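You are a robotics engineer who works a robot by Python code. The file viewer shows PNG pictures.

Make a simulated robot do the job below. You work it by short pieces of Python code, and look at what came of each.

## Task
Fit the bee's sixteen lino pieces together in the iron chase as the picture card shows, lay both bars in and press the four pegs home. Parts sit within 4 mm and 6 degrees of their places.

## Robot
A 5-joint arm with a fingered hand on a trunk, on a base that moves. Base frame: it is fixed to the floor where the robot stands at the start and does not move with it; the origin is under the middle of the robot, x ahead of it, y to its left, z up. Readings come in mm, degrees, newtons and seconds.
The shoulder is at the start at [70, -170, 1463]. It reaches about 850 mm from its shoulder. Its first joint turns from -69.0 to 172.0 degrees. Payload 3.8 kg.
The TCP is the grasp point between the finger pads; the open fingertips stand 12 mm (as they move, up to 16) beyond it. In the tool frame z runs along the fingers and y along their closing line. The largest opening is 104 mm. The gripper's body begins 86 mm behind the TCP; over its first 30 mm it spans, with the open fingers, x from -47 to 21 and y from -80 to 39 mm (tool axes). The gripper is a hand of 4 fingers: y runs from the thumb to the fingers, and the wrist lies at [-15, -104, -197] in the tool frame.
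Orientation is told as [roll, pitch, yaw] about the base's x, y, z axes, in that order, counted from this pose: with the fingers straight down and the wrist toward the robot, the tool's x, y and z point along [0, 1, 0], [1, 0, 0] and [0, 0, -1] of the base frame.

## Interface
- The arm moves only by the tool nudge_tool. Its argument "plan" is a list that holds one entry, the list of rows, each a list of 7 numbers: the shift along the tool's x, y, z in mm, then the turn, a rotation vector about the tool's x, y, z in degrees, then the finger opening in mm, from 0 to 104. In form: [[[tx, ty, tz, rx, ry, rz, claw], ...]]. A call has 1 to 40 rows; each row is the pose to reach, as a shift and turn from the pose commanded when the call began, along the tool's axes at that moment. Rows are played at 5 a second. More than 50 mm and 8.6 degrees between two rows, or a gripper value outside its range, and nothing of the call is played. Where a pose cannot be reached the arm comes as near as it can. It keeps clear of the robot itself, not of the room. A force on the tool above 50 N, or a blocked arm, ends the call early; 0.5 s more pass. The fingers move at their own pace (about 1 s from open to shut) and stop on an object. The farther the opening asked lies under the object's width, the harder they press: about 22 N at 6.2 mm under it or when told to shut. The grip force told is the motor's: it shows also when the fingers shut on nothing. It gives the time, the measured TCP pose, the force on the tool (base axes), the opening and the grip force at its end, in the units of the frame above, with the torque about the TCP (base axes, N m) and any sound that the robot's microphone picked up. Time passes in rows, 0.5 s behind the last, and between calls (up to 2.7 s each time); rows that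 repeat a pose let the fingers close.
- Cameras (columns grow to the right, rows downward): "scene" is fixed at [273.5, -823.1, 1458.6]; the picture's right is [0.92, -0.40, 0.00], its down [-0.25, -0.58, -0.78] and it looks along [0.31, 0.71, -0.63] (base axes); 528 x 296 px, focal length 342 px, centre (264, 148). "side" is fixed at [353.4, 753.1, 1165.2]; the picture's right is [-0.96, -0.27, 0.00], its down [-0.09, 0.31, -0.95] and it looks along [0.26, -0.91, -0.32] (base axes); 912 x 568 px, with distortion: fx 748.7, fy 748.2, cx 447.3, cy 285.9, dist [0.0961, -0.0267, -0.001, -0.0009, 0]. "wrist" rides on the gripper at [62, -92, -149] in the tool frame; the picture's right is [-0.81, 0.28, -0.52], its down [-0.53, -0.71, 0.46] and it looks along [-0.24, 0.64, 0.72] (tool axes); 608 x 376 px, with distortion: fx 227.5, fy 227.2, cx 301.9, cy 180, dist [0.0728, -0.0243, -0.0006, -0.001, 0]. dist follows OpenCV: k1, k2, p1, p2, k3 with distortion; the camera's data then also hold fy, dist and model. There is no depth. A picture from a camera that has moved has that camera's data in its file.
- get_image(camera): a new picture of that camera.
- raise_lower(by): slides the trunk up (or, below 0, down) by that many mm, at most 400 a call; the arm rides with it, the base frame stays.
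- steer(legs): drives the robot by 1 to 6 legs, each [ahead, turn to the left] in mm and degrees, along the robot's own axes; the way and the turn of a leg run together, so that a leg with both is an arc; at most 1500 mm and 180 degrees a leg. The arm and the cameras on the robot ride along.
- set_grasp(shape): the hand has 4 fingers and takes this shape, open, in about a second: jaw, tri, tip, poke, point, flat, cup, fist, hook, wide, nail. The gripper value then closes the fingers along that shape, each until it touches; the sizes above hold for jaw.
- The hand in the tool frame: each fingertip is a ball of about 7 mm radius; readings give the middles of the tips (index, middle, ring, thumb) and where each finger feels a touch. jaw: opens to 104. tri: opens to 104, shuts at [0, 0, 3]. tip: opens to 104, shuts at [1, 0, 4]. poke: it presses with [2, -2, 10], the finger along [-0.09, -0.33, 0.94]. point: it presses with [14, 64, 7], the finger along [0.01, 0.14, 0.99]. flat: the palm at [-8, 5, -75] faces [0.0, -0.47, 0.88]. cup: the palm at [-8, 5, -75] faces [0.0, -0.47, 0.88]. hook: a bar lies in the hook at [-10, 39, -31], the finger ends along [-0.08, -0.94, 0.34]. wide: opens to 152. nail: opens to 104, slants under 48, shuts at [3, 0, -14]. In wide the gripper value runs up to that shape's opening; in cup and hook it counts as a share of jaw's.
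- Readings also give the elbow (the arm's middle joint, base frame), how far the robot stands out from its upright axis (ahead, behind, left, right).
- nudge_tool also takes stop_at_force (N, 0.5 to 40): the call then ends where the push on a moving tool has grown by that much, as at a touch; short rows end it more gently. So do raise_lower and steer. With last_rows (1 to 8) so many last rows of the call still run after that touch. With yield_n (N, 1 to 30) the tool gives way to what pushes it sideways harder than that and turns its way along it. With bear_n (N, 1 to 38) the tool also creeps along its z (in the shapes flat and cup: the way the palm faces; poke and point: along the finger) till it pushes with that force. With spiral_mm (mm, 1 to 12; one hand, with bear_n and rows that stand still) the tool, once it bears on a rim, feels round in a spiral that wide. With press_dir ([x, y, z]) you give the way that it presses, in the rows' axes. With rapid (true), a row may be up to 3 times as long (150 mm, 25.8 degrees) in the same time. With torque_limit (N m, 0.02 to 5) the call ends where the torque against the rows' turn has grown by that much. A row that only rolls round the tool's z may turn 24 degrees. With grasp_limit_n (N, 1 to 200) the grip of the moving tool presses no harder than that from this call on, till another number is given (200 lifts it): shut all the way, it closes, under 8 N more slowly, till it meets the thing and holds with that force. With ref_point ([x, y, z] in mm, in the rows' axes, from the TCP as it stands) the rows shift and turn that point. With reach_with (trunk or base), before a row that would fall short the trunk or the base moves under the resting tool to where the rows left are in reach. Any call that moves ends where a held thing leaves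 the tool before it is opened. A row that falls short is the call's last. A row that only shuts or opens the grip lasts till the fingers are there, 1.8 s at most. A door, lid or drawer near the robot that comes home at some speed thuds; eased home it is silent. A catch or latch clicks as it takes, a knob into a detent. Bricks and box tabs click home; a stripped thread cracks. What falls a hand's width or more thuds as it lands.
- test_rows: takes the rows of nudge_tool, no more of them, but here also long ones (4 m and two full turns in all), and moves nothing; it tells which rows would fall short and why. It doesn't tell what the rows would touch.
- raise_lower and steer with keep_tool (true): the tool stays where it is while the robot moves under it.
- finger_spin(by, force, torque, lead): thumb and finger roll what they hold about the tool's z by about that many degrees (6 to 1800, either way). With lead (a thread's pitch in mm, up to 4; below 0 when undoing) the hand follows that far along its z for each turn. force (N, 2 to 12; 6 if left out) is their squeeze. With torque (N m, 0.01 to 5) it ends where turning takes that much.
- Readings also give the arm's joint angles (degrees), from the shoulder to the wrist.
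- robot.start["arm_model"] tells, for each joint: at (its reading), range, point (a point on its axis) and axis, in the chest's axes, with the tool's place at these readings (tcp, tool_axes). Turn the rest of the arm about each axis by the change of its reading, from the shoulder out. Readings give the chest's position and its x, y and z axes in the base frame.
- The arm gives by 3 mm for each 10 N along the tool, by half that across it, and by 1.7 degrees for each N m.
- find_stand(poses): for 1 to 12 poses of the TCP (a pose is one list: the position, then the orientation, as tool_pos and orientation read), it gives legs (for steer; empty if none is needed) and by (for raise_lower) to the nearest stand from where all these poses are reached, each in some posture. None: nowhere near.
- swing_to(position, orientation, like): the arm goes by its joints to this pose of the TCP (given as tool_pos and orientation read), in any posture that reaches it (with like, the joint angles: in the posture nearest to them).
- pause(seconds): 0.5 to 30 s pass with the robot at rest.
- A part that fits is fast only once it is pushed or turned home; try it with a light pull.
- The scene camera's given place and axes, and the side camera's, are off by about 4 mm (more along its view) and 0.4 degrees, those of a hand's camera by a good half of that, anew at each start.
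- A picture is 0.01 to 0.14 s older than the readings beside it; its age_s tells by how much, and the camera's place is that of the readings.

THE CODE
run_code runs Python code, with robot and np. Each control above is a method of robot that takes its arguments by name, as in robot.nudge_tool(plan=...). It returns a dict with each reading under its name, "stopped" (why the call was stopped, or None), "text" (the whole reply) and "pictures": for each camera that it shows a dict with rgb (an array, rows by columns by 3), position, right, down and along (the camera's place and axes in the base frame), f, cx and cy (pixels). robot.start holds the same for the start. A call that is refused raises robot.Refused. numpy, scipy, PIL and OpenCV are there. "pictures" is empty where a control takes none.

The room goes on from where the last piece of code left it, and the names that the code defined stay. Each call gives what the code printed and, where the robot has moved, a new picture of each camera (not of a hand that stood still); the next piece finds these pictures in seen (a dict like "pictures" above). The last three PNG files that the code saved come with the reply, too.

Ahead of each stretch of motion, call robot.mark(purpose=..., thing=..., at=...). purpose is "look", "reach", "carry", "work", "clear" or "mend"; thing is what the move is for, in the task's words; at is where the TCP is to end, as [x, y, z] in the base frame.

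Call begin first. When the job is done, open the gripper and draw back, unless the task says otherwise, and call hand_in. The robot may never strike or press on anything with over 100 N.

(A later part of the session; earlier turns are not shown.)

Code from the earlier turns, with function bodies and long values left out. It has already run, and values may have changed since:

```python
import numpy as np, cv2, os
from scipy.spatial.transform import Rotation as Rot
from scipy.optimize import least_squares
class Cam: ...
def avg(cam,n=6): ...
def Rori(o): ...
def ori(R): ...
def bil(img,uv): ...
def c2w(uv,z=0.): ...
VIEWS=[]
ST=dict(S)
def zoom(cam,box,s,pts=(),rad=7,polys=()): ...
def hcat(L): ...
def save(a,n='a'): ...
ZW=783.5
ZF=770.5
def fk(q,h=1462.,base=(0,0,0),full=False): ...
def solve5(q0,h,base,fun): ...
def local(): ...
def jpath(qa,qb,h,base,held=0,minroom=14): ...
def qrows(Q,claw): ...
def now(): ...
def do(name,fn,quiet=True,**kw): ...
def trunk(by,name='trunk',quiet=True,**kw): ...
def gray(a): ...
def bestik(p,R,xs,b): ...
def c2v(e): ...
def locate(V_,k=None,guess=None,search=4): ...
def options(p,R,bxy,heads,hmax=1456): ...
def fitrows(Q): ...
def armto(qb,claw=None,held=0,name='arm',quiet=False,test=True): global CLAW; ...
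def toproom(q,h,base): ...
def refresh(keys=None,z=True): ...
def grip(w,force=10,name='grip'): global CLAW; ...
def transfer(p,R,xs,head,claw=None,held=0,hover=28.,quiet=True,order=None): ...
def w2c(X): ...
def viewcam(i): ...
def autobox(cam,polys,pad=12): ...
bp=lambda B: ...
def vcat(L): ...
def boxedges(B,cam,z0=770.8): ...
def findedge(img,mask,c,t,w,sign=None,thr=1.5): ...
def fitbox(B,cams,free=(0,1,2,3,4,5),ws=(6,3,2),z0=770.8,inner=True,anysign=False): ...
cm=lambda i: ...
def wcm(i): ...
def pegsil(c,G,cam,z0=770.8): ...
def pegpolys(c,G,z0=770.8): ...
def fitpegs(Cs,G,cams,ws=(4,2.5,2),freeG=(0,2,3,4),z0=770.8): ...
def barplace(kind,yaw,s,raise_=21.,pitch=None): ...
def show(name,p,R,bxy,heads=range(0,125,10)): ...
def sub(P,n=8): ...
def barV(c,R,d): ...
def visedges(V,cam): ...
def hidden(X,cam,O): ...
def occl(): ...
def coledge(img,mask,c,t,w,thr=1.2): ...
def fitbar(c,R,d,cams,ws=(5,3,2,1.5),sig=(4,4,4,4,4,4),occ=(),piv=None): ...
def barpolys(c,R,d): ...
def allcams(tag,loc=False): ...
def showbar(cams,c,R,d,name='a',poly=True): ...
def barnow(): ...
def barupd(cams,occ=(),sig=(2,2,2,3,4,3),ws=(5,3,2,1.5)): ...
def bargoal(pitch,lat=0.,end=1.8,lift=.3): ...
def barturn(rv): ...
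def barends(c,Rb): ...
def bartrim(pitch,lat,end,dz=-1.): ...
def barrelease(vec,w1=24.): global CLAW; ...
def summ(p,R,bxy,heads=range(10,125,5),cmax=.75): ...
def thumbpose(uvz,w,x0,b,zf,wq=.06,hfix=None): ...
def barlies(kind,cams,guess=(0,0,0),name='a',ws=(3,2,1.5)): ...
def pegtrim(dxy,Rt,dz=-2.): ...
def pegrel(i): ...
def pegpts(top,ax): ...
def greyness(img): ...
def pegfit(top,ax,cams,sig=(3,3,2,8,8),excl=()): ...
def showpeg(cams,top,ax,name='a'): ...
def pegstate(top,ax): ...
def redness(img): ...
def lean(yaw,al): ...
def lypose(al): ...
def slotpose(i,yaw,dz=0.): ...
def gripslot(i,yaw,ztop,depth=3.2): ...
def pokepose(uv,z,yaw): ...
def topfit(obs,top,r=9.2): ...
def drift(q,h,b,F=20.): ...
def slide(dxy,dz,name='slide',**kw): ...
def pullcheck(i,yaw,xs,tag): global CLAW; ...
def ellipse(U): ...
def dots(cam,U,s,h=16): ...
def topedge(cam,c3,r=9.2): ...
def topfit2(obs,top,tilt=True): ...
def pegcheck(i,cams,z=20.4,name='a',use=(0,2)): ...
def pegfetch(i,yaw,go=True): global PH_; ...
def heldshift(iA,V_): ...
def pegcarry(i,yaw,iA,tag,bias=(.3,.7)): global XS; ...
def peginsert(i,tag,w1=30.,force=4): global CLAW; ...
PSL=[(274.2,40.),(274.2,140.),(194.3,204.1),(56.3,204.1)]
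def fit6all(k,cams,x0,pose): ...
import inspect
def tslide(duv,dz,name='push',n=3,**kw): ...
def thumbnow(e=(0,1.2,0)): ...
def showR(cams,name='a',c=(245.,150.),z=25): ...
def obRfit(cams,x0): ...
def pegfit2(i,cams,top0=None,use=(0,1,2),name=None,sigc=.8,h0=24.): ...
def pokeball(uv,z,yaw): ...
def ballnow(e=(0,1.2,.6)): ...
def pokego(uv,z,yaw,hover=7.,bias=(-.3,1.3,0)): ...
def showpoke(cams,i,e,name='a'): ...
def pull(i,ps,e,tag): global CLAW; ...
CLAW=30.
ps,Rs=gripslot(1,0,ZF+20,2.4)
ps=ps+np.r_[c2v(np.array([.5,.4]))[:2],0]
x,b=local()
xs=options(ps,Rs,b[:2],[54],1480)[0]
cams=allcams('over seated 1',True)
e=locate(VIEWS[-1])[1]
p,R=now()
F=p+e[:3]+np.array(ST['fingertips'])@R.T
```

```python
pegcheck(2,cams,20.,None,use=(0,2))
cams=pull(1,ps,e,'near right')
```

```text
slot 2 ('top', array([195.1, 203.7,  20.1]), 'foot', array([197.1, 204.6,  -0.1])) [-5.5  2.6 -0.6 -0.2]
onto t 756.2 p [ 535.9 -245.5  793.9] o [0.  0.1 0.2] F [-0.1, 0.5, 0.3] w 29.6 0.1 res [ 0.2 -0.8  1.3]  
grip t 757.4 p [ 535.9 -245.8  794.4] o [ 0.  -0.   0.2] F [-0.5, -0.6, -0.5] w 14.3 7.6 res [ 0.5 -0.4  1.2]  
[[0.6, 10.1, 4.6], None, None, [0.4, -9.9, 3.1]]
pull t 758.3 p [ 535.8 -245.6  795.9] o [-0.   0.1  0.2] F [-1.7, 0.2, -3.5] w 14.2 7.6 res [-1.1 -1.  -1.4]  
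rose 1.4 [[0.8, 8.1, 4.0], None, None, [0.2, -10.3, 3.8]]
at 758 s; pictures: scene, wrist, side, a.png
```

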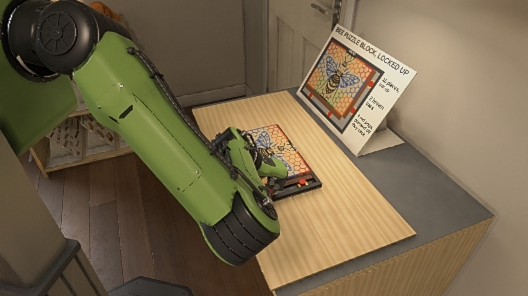

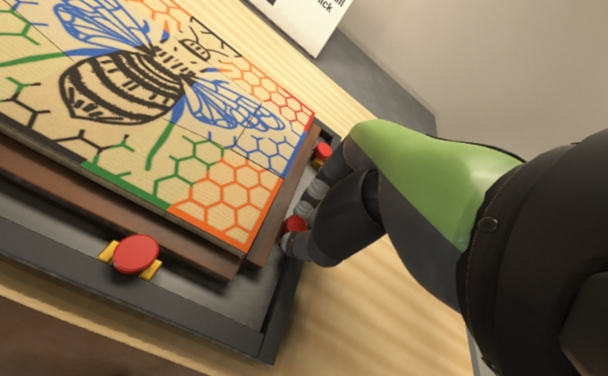

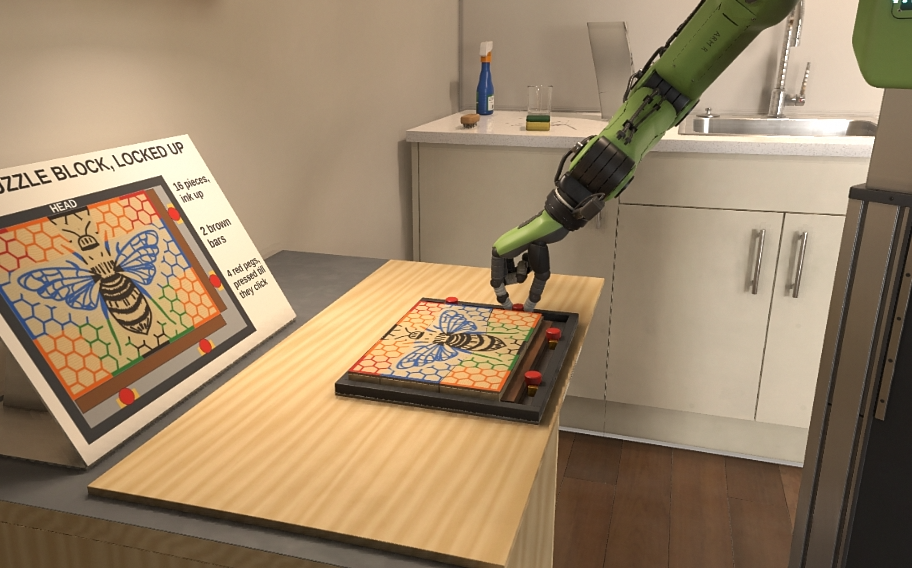

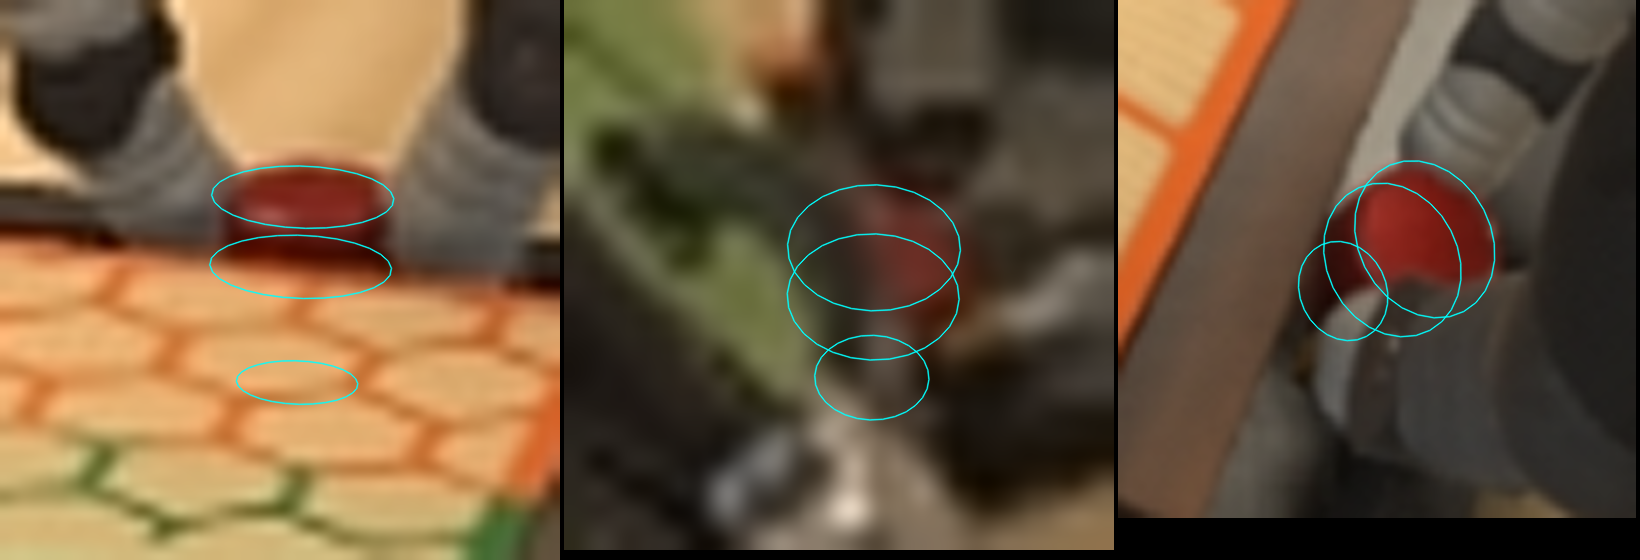

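```python
robot.mark(purpose='clear',thing='let go of the peg',at=now()[0].round().tolist())
do('release',robot.nudge_tool,False,plan=[[[0,0,0,0,0,0,c_] for c_ in(20,25,30)]]); CLAW=30.
assert not ST.get('touch')
ps,Rs=gripslot(0,0,ZF+20,2.4); ps=ps+np.r_[c2v(np.array([.2,.6]))[:2],0]; x,b=local()
robot.mark(purpose='reach',thing='the far right red peg, for a light pull',at=ps.round().tolist())
xs=options(ps,Rs,b[:2],[b[2]],1480)[0]; xs=bestik(ps-[-.2,1.7,0],Rs,xs,b); hT=xs[5]+20
Q,info=jpath(x[:5],xs[:5],hT,b,0); zs=[round(fk(q,hT,b)[0][2]) for q in Q]; print(x.round(1),xs.round(1),info,zs)
assert min(zs)>812 and toproom(x[:5],hT,b)>10
trunk(hT-x[5],'up',True); armto(xs[:5],None,0)
cams=allcams('over seated 0',True); e=locate(VIEWS[-1])[1]; p,R=now(); print('bias',e.round(1),'hand off',(p+e[:3]-ps).round(1),ori(R).round(1))
F=p+e[:3]+np.array(ST['fingertips'])@R.T; print([np.r_[w2c(f),f[2]-ZF].round(1) for f in F[[0,3]]])
showpeg(cams,c2w(np.array(PSL[0]),ZF+20.),np.array([0,0,1.]),'a')
```

```text
release t 760.2 p [ 535.9 -246.   796.2] o [-0.   0.   0.2] F [0.7, 0.5, 0.4] w 30.1 0.1 res [-0.8  0.1 -0.2]  
[ -36.5   48.5  124.7  -75.3   88.2 1267.4] [ -17.    36.4   85.1  -50.3   70.7 1386.2] {'room': 4, 'tilt': 0, 'length': 156, 'rows': 7} [926, 907, 885, 862, 840, 824, 816]
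arm t 764.2 {'room': 3, 'tilt': 0, 'length': 156, 'rows': 7} 7 dq 0.2
bias [ 0.4  1.8  0.8  0.  -0.   0.1] hand off [ 0.8 -0.7 20.5] [-0.1  0.1 -0.4]
[array([274.9,  17.6,  37.4]), array([274.6,  62.4,  39. ])]
at 764 s; pictures: scene, wrist, side, a.png
```

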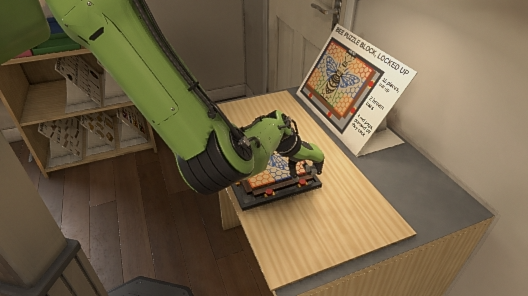

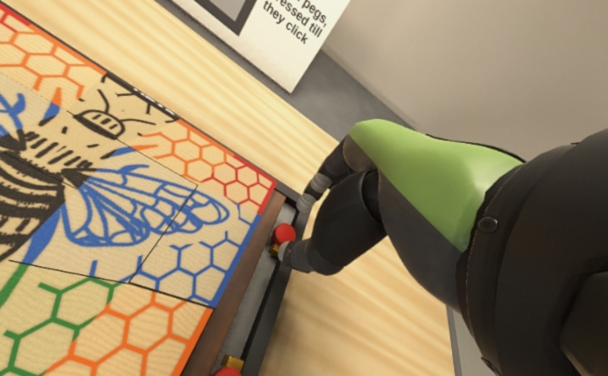

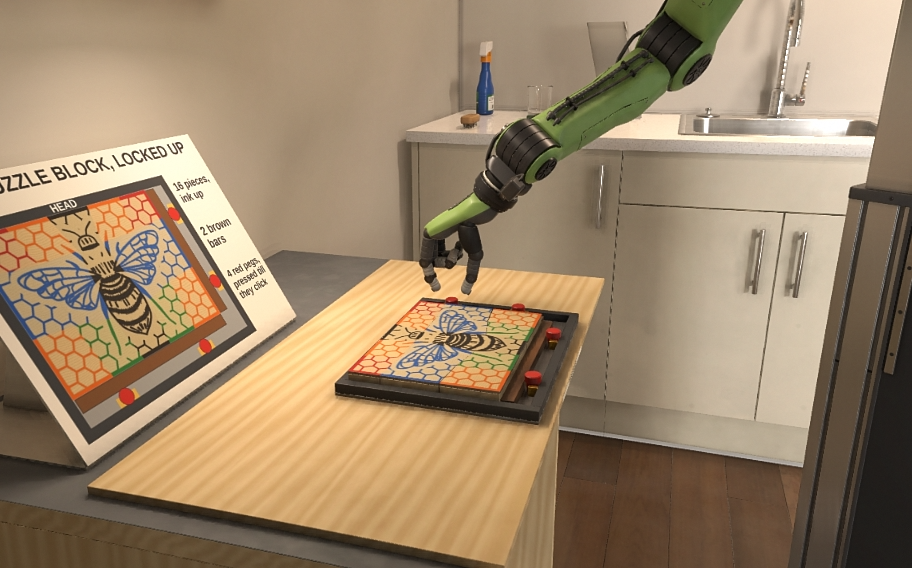

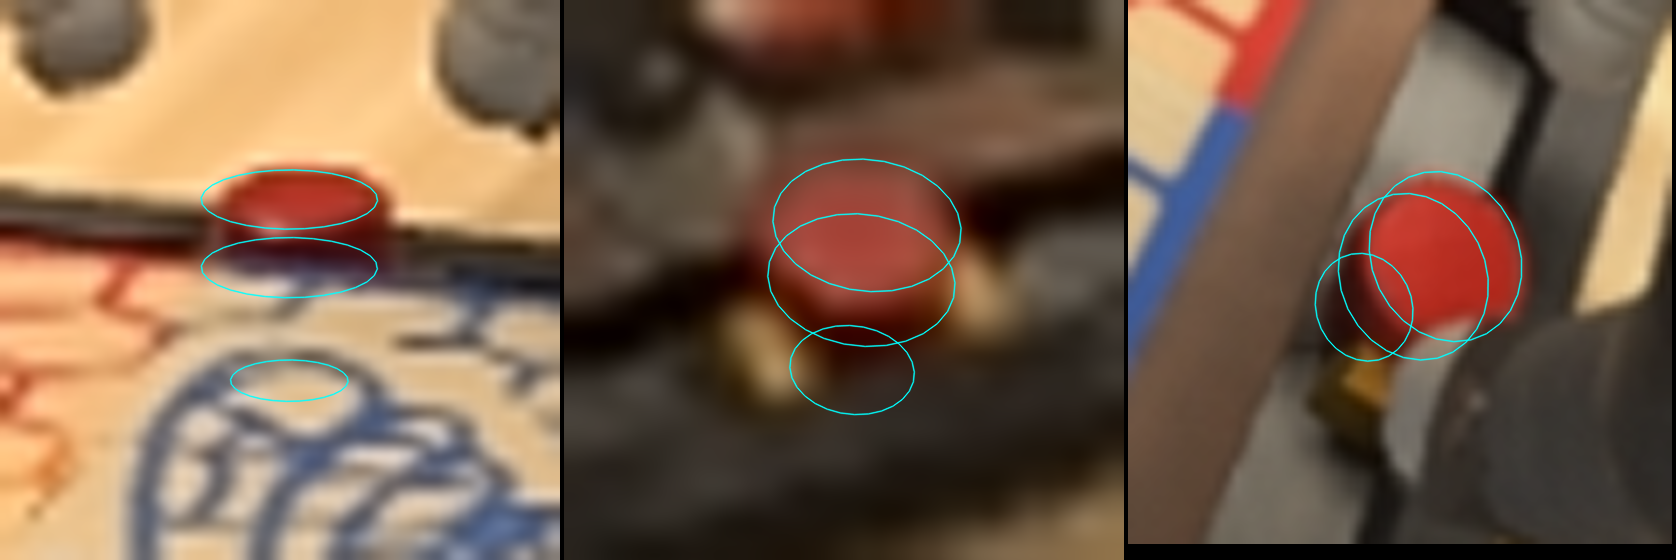

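```python
cams=pull(0,ps,e,'far right')
```

```text
onto t 765.9 p [ 637.8 -246.4  794.7] o [-0.   0.1 -0.4] F [0.1, -0.7, 0.0] w 30.3 0.1 res [ 0.6 -0.5  1.2]  
grip t 767.4 p [ 638. -247.  795.] o [-0.   0.1 -0.4] F [0.3, 0.8, -0.1] w 15.3 8.0 res [ 0.5 -0.4  0.6]  
[[-0.2, 8.6, 5.0], None, None, [0.4, -11.4, 1.9]]
pull t 768.3 p [ 636.6 -247.5  797.4] o [-0.   0.1 -0.4] F [0.3, -0.4, -1.2] w 12.8 5.5 res [-2.  -0.2  0.4]  
rose 2.4 [[0.2, 7.5, 5.1], None, None, [-0.5, -12.0, 3.2]]
at 768 s; pictures: scene, wrist, side, a.png
```

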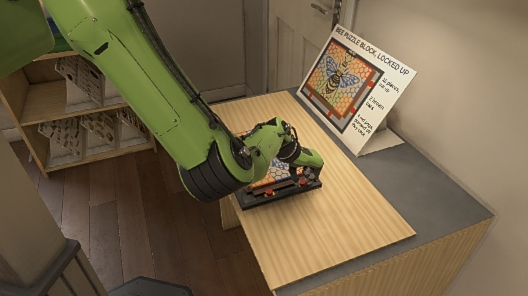

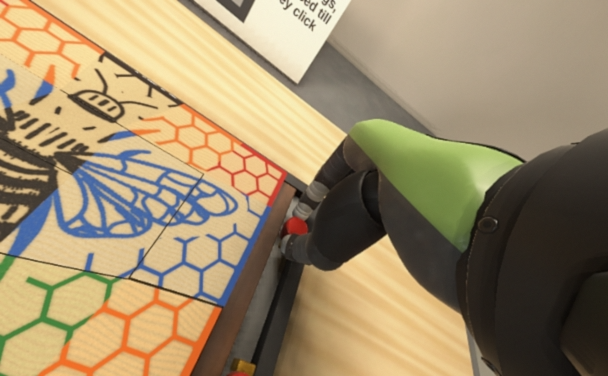

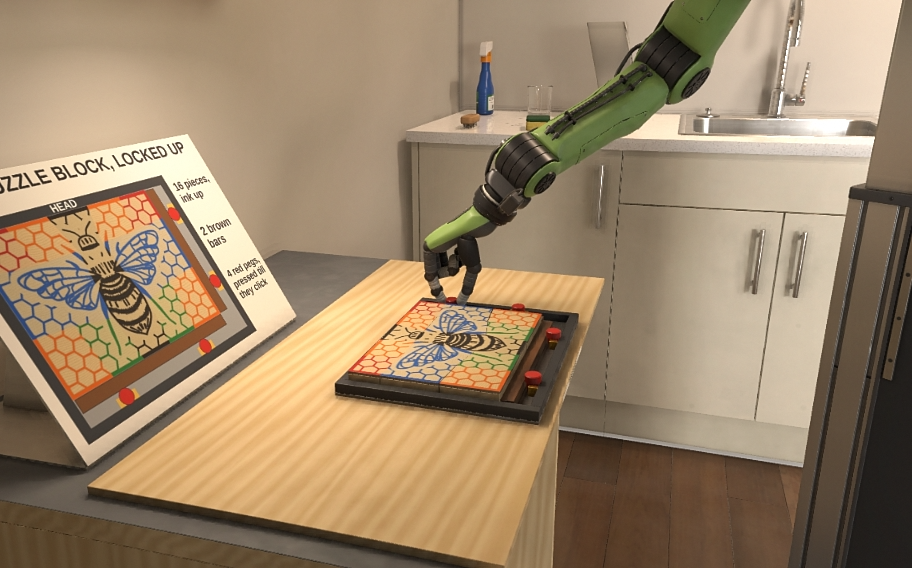

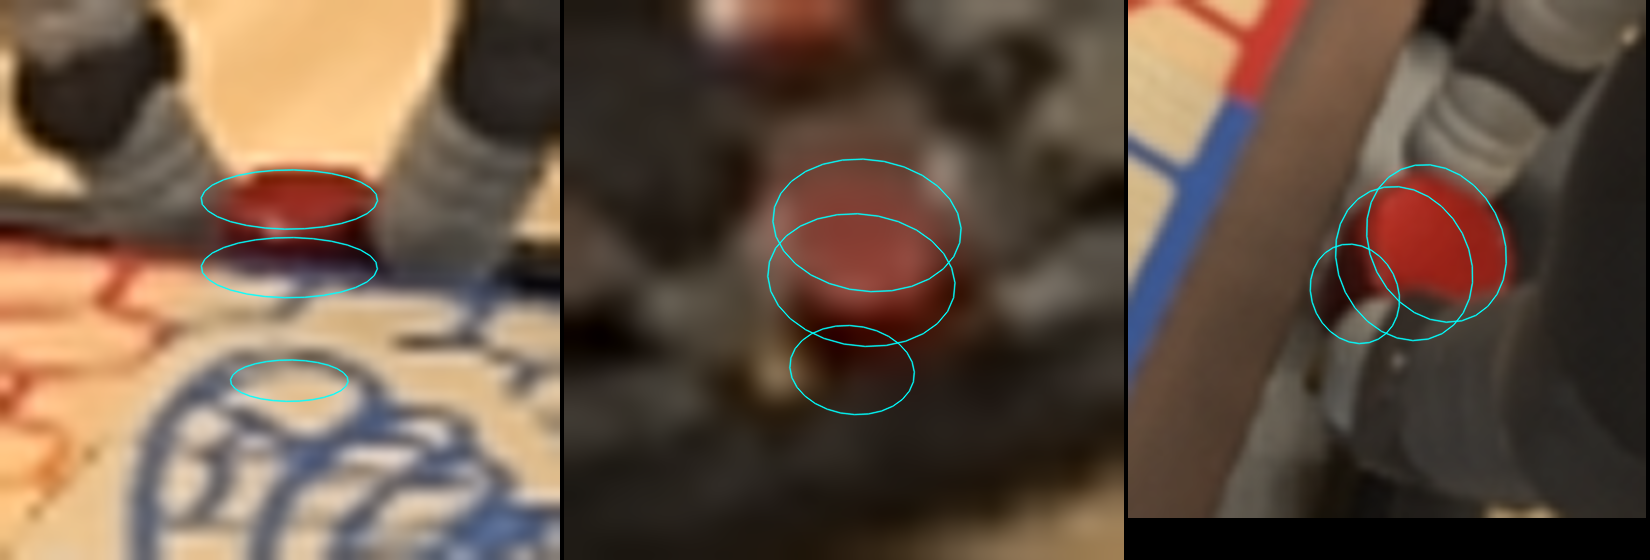

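```python
z0=now()[0][2]; trunk(1.3,'pull',False,stop_at_force=8); print('rose',round(now()[0][2]-z0,1),ST.get('touch'))
cams=allcams('pulled 0b',True); showpeg(cams,c2w(np.array(PSL[0]),ZF+20.),np.array([0,0,1.]),'a')
```

```text
pull t 769.2 p [ 636.9 -247.5  798.1] o [-0.1  0.1 -0.4] F [-0.5, 0.6, -2.5] w 12.7 8.2 res [ 0.1 -0.5 -1.7]  
rose 0.7 [[0.4, 7.2, 3.8], None, None, [-0.4, -12.0, 4.5]]
at 769 s; pictures: scene, wrist, side, a.png
```

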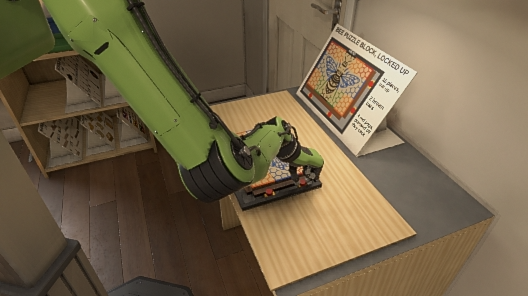

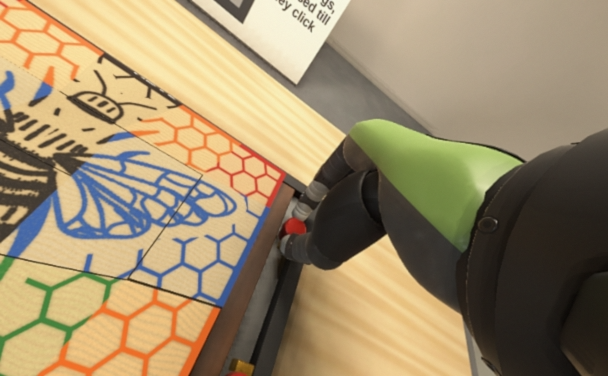

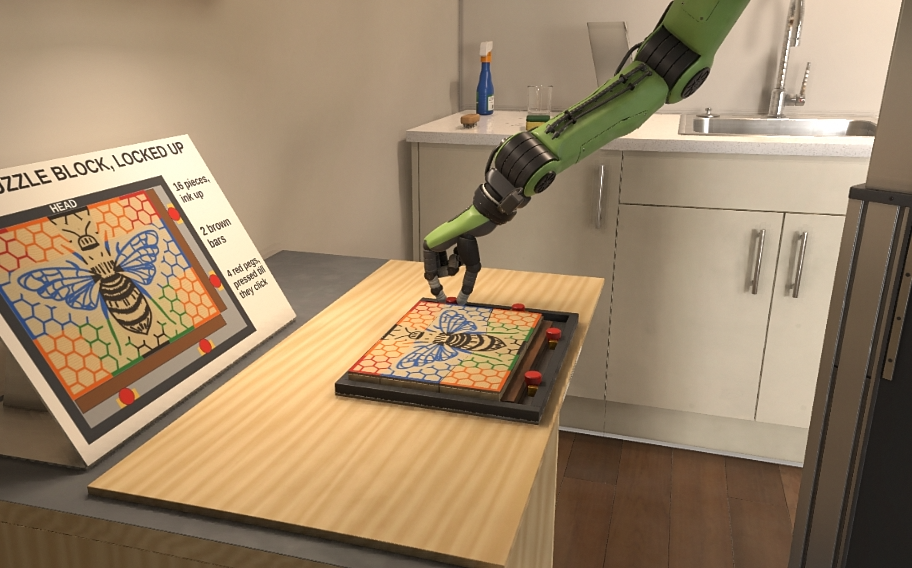

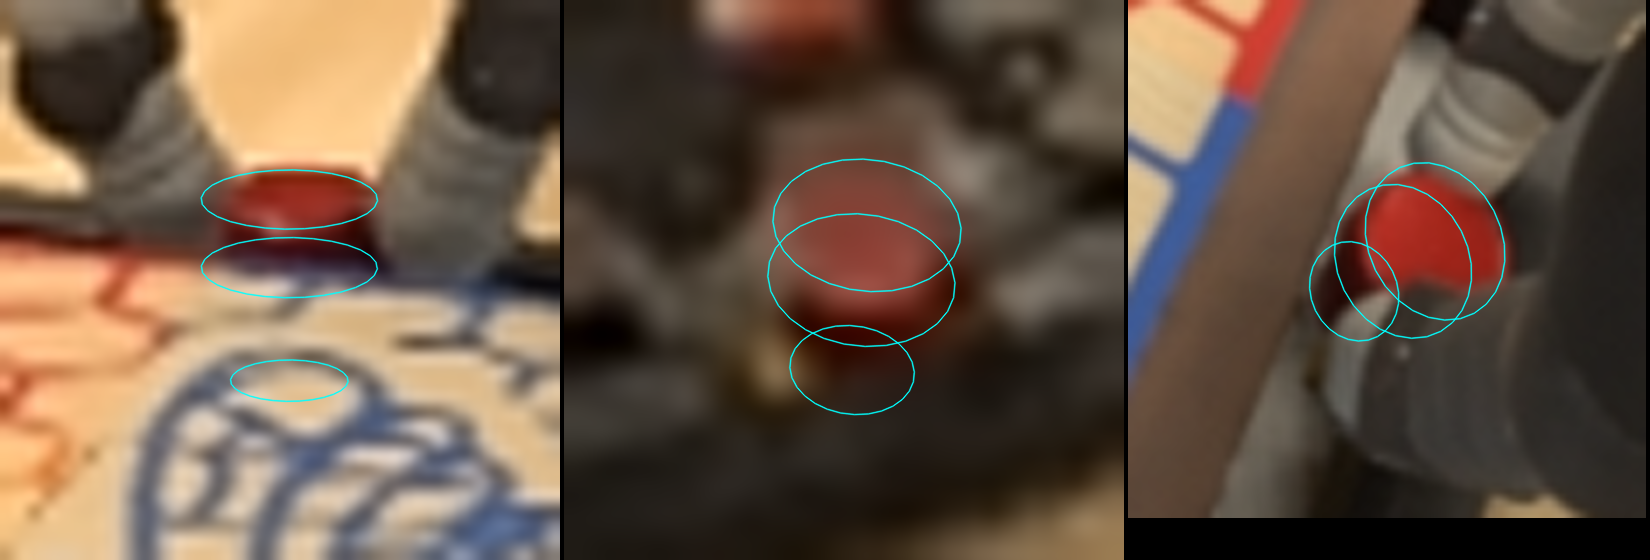

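```python
robot.mark(purpose='clear',thing='let go of the peg and draw back',at=(now()[0]+[0,0,85]).round().tolist())
do('release',robot.nudge_tool,False,plan=[[[0,0,0,0,0,0,c_] for c_ in(20,26,32)]]); CLAW=32.
assert not ST.get('touch')
x,b=local(); print(x.round(1)); trunk(min(85,1480-x[5]),'up',False)
cams=allcams('final 1',True); refresh()
barlies('S',cams,(0,0,0),'a'); barlies('L',cams,(0,-1.5,0),'b')
```

```text
release t 770.9 p [ 637.3 -247.1  799. ] o [-0.1  0.  -0.4] F [-0.4, -0.4, -0.4] w 31.5 0.0 res [-0.5  0.2 -1. ]  
[ -16.9   36.5   85.2  -50.6   70.8 1388.2]
up t 772.5 p [ 637.6 -247.3  883.7] o [-0.1  0.  -0.4] F [0.5, 0.0, 0.7] w 31.9 0.2 res [ 0.4 -0.8 -1.4]  
redL [-0.6, -0.7, -0.1]; otL [-0.6, -0.3, 0.1]; head [-0.7, -0.5, 0.0]; otR [-1.1, -0.2, -0.1]; redR [-1.4, -0.2, 0.2]; boL [-0.7, -1.1, -0.2]; wingL [-1.2, -0.7, 0.0]; thorax [-1.1, -0.2, -0.4]; abd [-1.1, -0.1, -0.2]; wingR [-1.4, 0.0, -0.1]; boR [-0.9, -0.6, 0.2]; obL [-0.8, -0.6, -0.1]; grL [-1.1, -0.5, 0.1]; tail [-1.2, -0.4, -0.1]; grR [-1.6, 0.3, -0.1]; obR [-1.7, 0.3, -0.0]; 
S centre [257.1  90.7] ends [257.    2.4] [257.2 179. ] [ 9 84 39] 0.31
L centre [125.2 186.8] ends [  1.2 186.4] [249.2 187.3] [49 61  0] 0.29
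at 773 s; pictures: scene, wrist, side, a.png, b.png
```

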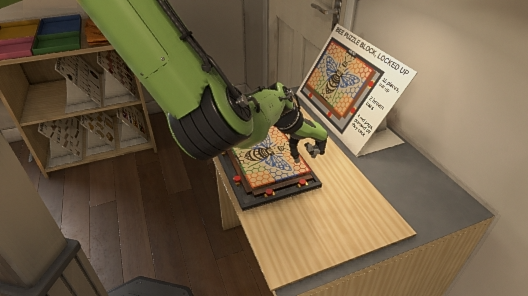

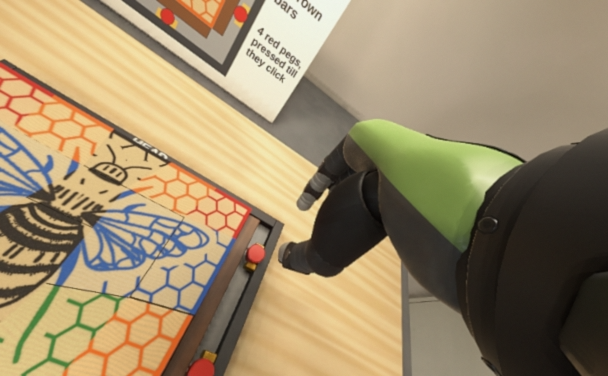

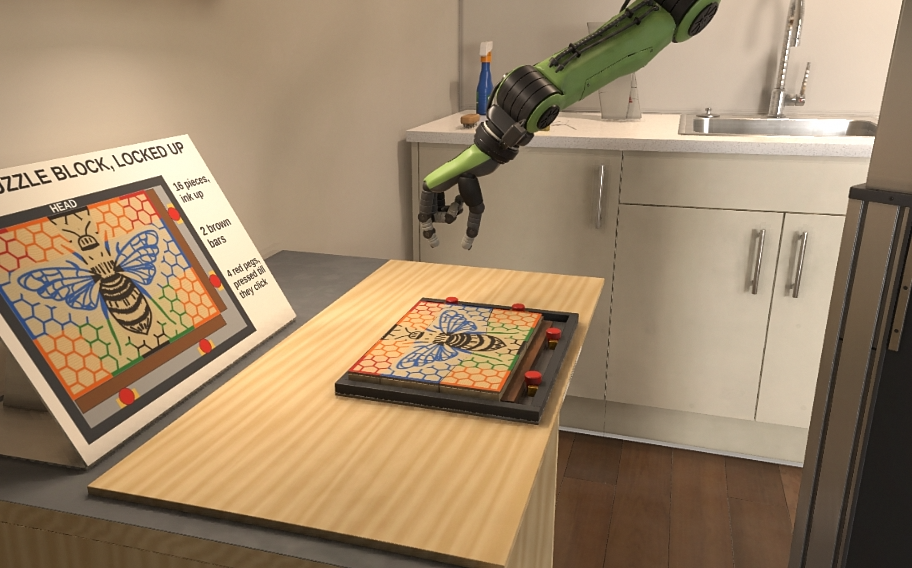

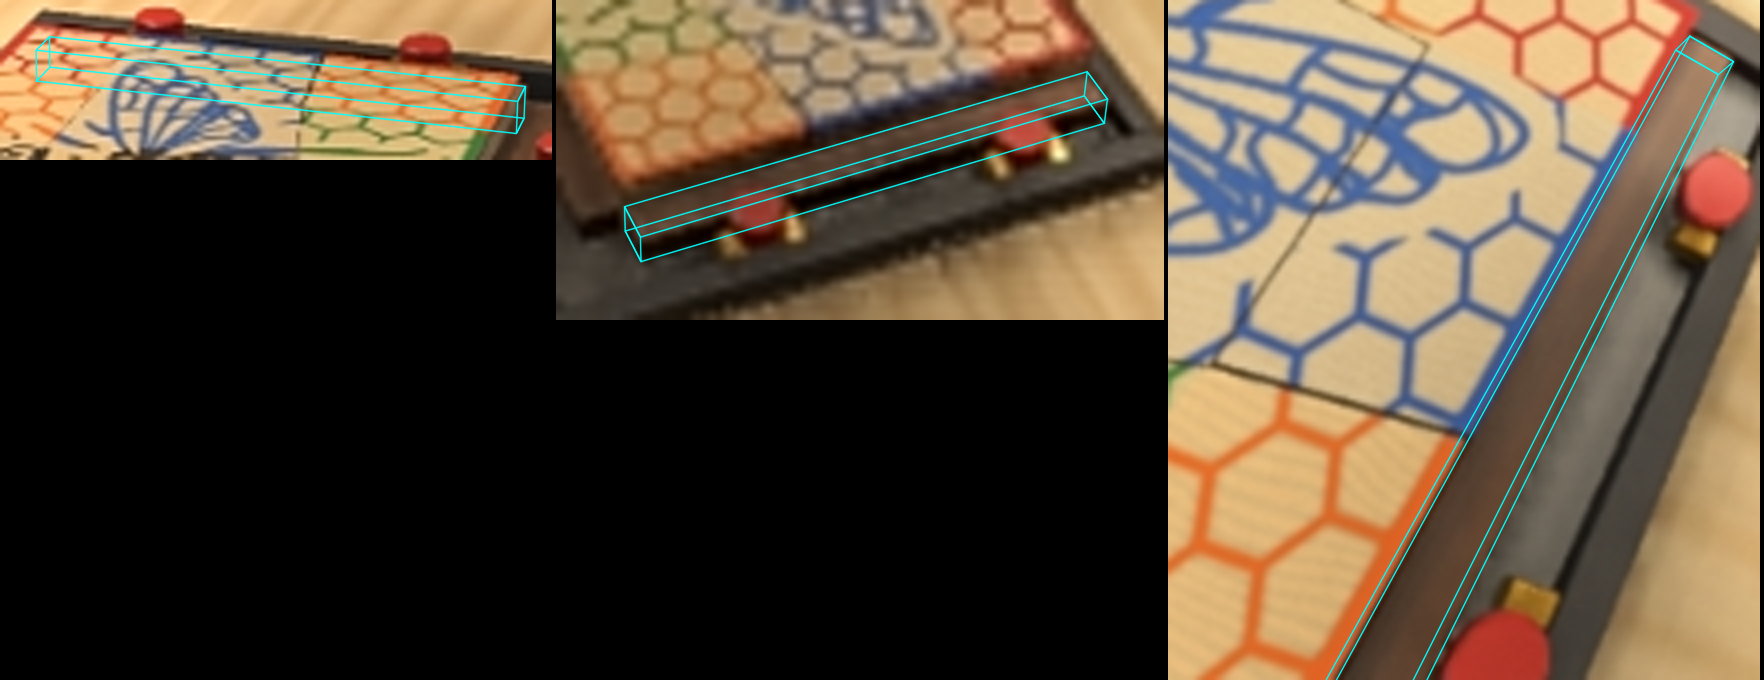

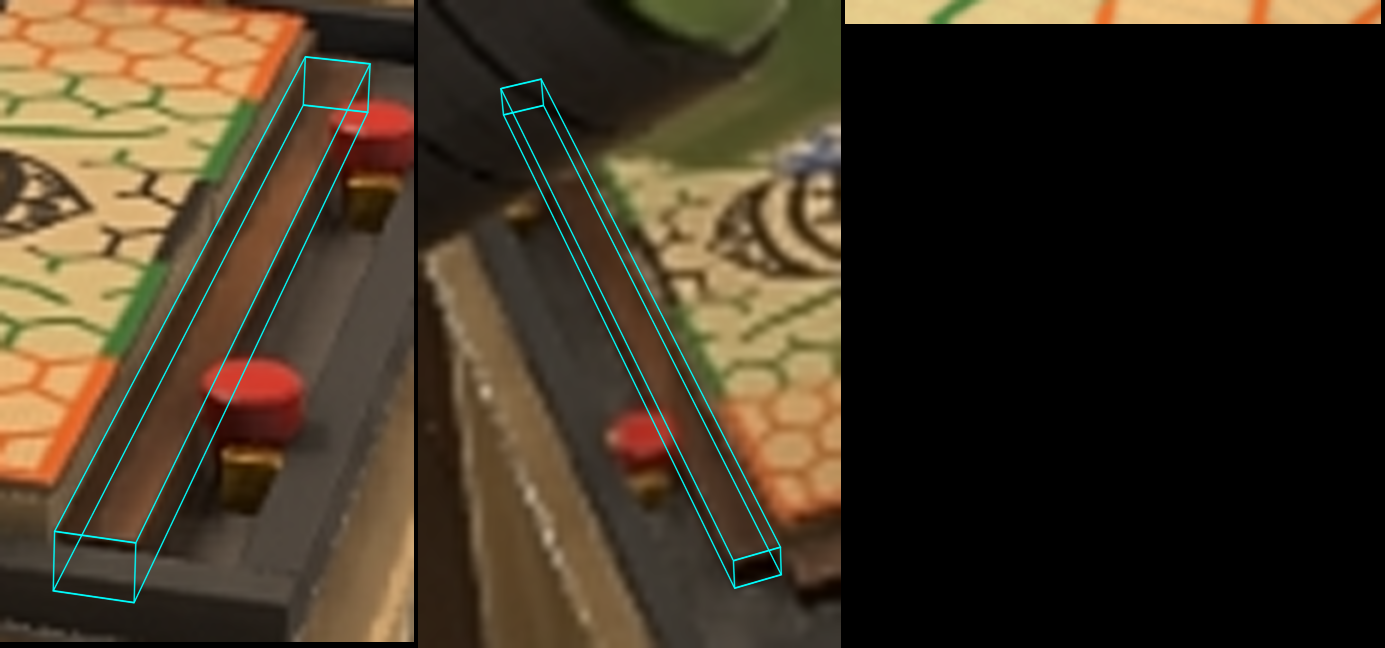

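```python
x,b=local(); P=np.array([480.,-215.,985.]); Rt=Rori([0,0,10])
q=solve5(x[:5],x[5],b,lambda p_,R_:np.r_[(p_-P)*.2,Rot.from_matrix(R_@Rt.T).as_rotvec(degrees=True)*[1,1,.3]])
p1,R1=fk(q,x[5],b); Q,info=jpath(x[:5],q,x[5],b,0); print(q.round(1),p1.round(),ori(R1).round(),info,[round(fk(a,x[5],b)[0][2]) for a in Q],round(toproom(q,x[5],b)))
print(robot.test_rows(plan=[qrows(fitrows(Q),100.)])['text'])
```

```text
[-37.3  40.7 127.1 -67.5  69.1] [ 486. -215.  989.] [ 1.  3. 17.] {'room': 72, 'tilt': 3, 'length': 187, 'rows': 8} [890, 903, 919, 935, 951, 968, 981, 989] 337
every row is in reach
fingertips at the last pose, as now bent (base frame): [[507.0, -209.0, 983.0], [487.0, -225.0, 1035.0], [489.0, -241.0, 1044.0], [462.0, -222.0, 987.0]]
at 773 s; pictures: scene, wrist, side
```

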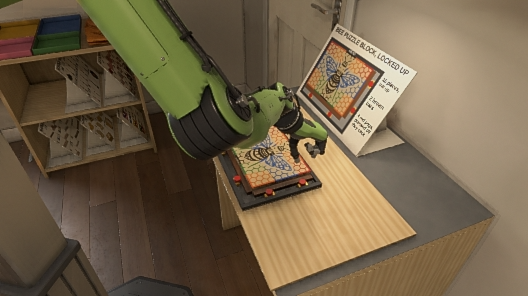

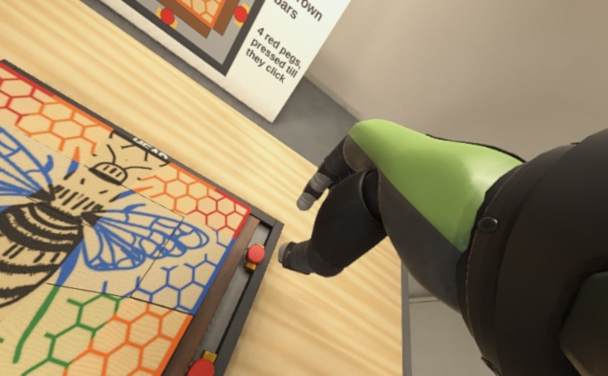

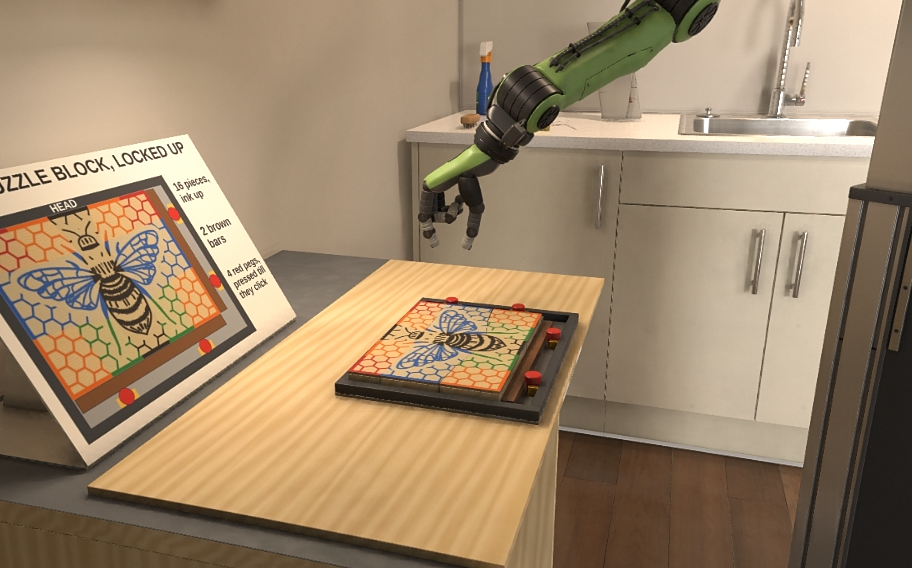

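```python
iO=[i for i,V_ in enumerate(VIEWS) if V_['tag']=='hover peg3' and V_['name']=='side'][0]
camO=viewcam(iO); camN=Cam(avg('side',8)); camN.C=camO.C; camN.R=camO.R
print(type(camO.img),camO.img.dtype,camN.img.shape)
def shift(X,h=14):
    c=camO.proj(X); x0,y0=int(c[0]-h),int(c[1]-h); a=gray(camO.img.astype(np.float32))[y0:y0+2*h,x0:x0+2*h]; Bn=gray(camN.img.astype(np.float32))[...,None]
    g=np.stack(np.meshgrid(np.arange(x0,x0+2*h),np.arange(y0,y0+2*h)),-1).reshape(-1,2).astype(float); nz=lambda v:(v.ravel()-v.mean())/v.std()
    r=least_squares(lambda d:nz(bil(Bn,g+d-100))-nz(a),[100.,100.],diff_step=1e-3); d=r.x-100
    J=np.array([camO.proj(X+np.r_[c2v(np.array(e_))[:2],0])-c for e_ in([1.,0],[0,1.])]).T; return np.linalg.solve(J,d).round(2),round(r.cost/len(g),3)
for nm,uv in dict(farleft=(-12,-12),nearleft=(-12,224),nearright=(294,224),farright=(294,-12)).items(): print(nm,shift(c2w(np.array(uv,float),ZW)))
# peg tops in the side view
ims=[]
for i in range(4):
    top=c2w(np.array(PSL[i])+[.7,.5],ZF+20); A,B=pegpts(top,np.array([0,0,1.])); c=camN.proj(top-[0,0,4]); h=16
    ims.append(vcat([zoom(camN,(c[0]-h,c[1]-h,c[0]+h,c[1]+h),11,polys=A),zoom(camN,(c[0]-h,c[1]-h,c[0]+h,c[1]+h),11)]))
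save(hcat(ims),'a')
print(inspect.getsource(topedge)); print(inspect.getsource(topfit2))
```

```text
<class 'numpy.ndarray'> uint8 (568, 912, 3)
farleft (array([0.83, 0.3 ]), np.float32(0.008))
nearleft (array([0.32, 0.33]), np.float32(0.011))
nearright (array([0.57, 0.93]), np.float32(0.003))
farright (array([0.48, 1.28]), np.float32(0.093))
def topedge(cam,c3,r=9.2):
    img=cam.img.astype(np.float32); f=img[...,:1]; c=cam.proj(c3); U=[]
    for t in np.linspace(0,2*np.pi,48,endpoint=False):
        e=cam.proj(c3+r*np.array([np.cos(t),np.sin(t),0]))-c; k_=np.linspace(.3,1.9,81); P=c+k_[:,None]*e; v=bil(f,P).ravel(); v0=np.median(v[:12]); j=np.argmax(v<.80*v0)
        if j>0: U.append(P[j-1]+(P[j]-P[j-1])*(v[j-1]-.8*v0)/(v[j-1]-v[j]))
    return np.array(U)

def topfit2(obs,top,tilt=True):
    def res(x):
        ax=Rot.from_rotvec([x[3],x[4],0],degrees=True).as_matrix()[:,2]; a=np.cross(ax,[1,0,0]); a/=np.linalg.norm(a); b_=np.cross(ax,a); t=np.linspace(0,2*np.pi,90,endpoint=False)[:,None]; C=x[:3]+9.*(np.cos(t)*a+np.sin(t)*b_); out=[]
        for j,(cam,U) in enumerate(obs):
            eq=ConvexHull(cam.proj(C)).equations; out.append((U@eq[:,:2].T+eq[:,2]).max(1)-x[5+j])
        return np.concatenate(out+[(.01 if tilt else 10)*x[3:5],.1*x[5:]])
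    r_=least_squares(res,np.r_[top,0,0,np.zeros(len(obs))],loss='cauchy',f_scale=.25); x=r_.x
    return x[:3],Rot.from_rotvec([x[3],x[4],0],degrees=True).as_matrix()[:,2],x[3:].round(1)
at 773 s; pictures: a.png
```

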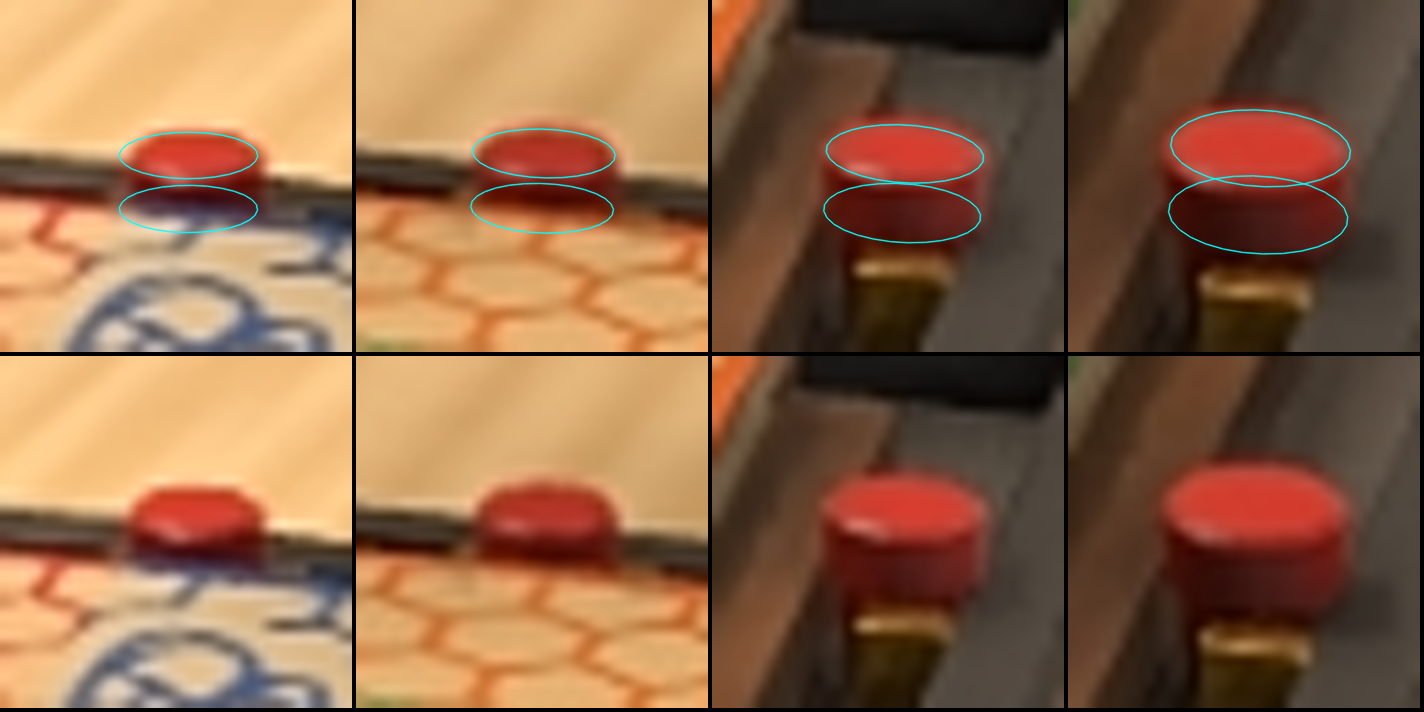

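```python
def widx(tag): return [i for i,V_ in enumerate(VIEWS) if V_['tag']==tag and V_['name']=='wrist'][-1]
WC={t:wcm(widx(t)) for t in ('over seated 1','pulled 1','over seated 0','pulled 0b','final 1','over seated 3','over seated 2','all pressed')}
def topedge2(cam,top,ax,r=9.0):
    img=cv2.GaussianBlur(cam.img.astype(np.float32),(0,0),.6); f=(img[...,:1]-.55*img[...,1:2]-.3*img[...,2:3]); c=cam.proj(top); U=[]; H_,W_=img.shape[:2]
    a=np.cross(ax,[1,0,0]); a/=np.linalg.norm(a); b_=np.cross(ax,a)
    for t in np.linspace(0,2*np.pi,60,endpoint=False):
        e=cam.proj(top+r*(np.cos(t)*a+np.sin(t)*b_))-c; k_=np.linspace(.72,1.3,59); P=c+k_[:,None]*e
        if P.min()<1 or P[:,0].max()>W_-2 or P[:,1].max()>H_-2: continue
        v=bil(f,P).ravel(); g=-np.gradient(v); j=np.argmax(g)
        if 2<j<56 and v[:j].max()-v[j:].min()>25:
            w=np.maximum(g-.5*g[j],0)*(np.abs(np.arange(59)-j)<12); U.append((w@P)/w.sum())
    return np.array(U)
def tiltfit(i,cs_,name=None):
    top=c2w(np.array(PSL[i])+[.7,.5],ZF+20); ax=np.array([0,0,1.])
    for it in range(3):
        obs=[(c_,topedge2(c_,top,ax)) for c_ in cs_]; obs=[o for o in obs if len(o[1])>10]; top,ax,rs=topfit2(obs,top)
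    d=w2c(top+ax*10)-w2c(top); print('slot',i,'top',np.r_[w2c(top),top[2]-ZF].round(1),'lean u,v',np.degrees(np.arcsin(d/10)).round(1),rs[2:],[len(o[1]) for o in obs])
    if name:
        ims=[]
        for c_,U in obs:
            c=c_.proj(top); h=int(16*c_.fx/((top-c_.C)@c_.R[2])); s=max(2,int(170/h)); x0,y0=max(int(c[0]-h),0),max(int(c[1]-h),0); a=zoom(c_,(x0,y0,c[0]+h,c[1]+h),s,polys=pegpts(top,ax)[0]).copy()
            for u in U: cv2.circle(a,tuple(np.round((u-[x0,y0]+.5)*s-.5).astype(int).tolist()),1,(255,255,0),-1)
            ims.append(a)
        return hcat(ims)
rows=[tiltfit(2,[camN,WC['over seated 1'][0],WC['pulled 1'][0]],'a'),tiltfit(0,[camN,WC['final 1'][0],cams[1][0]],'a'),tiltfit(1,[camN,WC['final 1'][0],cams[1][0]],'a'),tiltfit(3,[camN,WC['pulled 1'][0]],'a')]
save(vcat(rows[:2]),'a'); save(vcat(rows[2:]),'b')
tiltfit(2,[camN,WC['pulled 1'][0]]); tiltfit(2,[WC['pulled 1'][0],WC['over seated 1'][0]])
```

```text
slot 2 top [196.  204.1  19.7] lean u,v [3. 0.] [0.4 0.7 0.8] [58, 58, 57]
slot 0 top [275.3  41.1  19.7] lean u,v [-12.1   4.1] [-0.6  0.1  0.2] [43, 60, 51]
slot 1 top [275.5 140.9  19.6] lean u,v [  3.9 -12.5] [ 0.5  1.1 -0.2] [32, 29, 43]
slot 3 top [146.4 188.5 -22.9] lean u,v [ 0.6 -0.5] [-0.] [27]
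slot 2 top [195.9 204.5  19.7] lean u,v [0.  0.8] [0.1 1.4] [56, 57]
slot 2 top [195.8 203.9  19.1] lean u,v [ 0.1 -5.1] [1.1 1. ] [57, 57]
at 773 s; pictures: a.png, b.png
```

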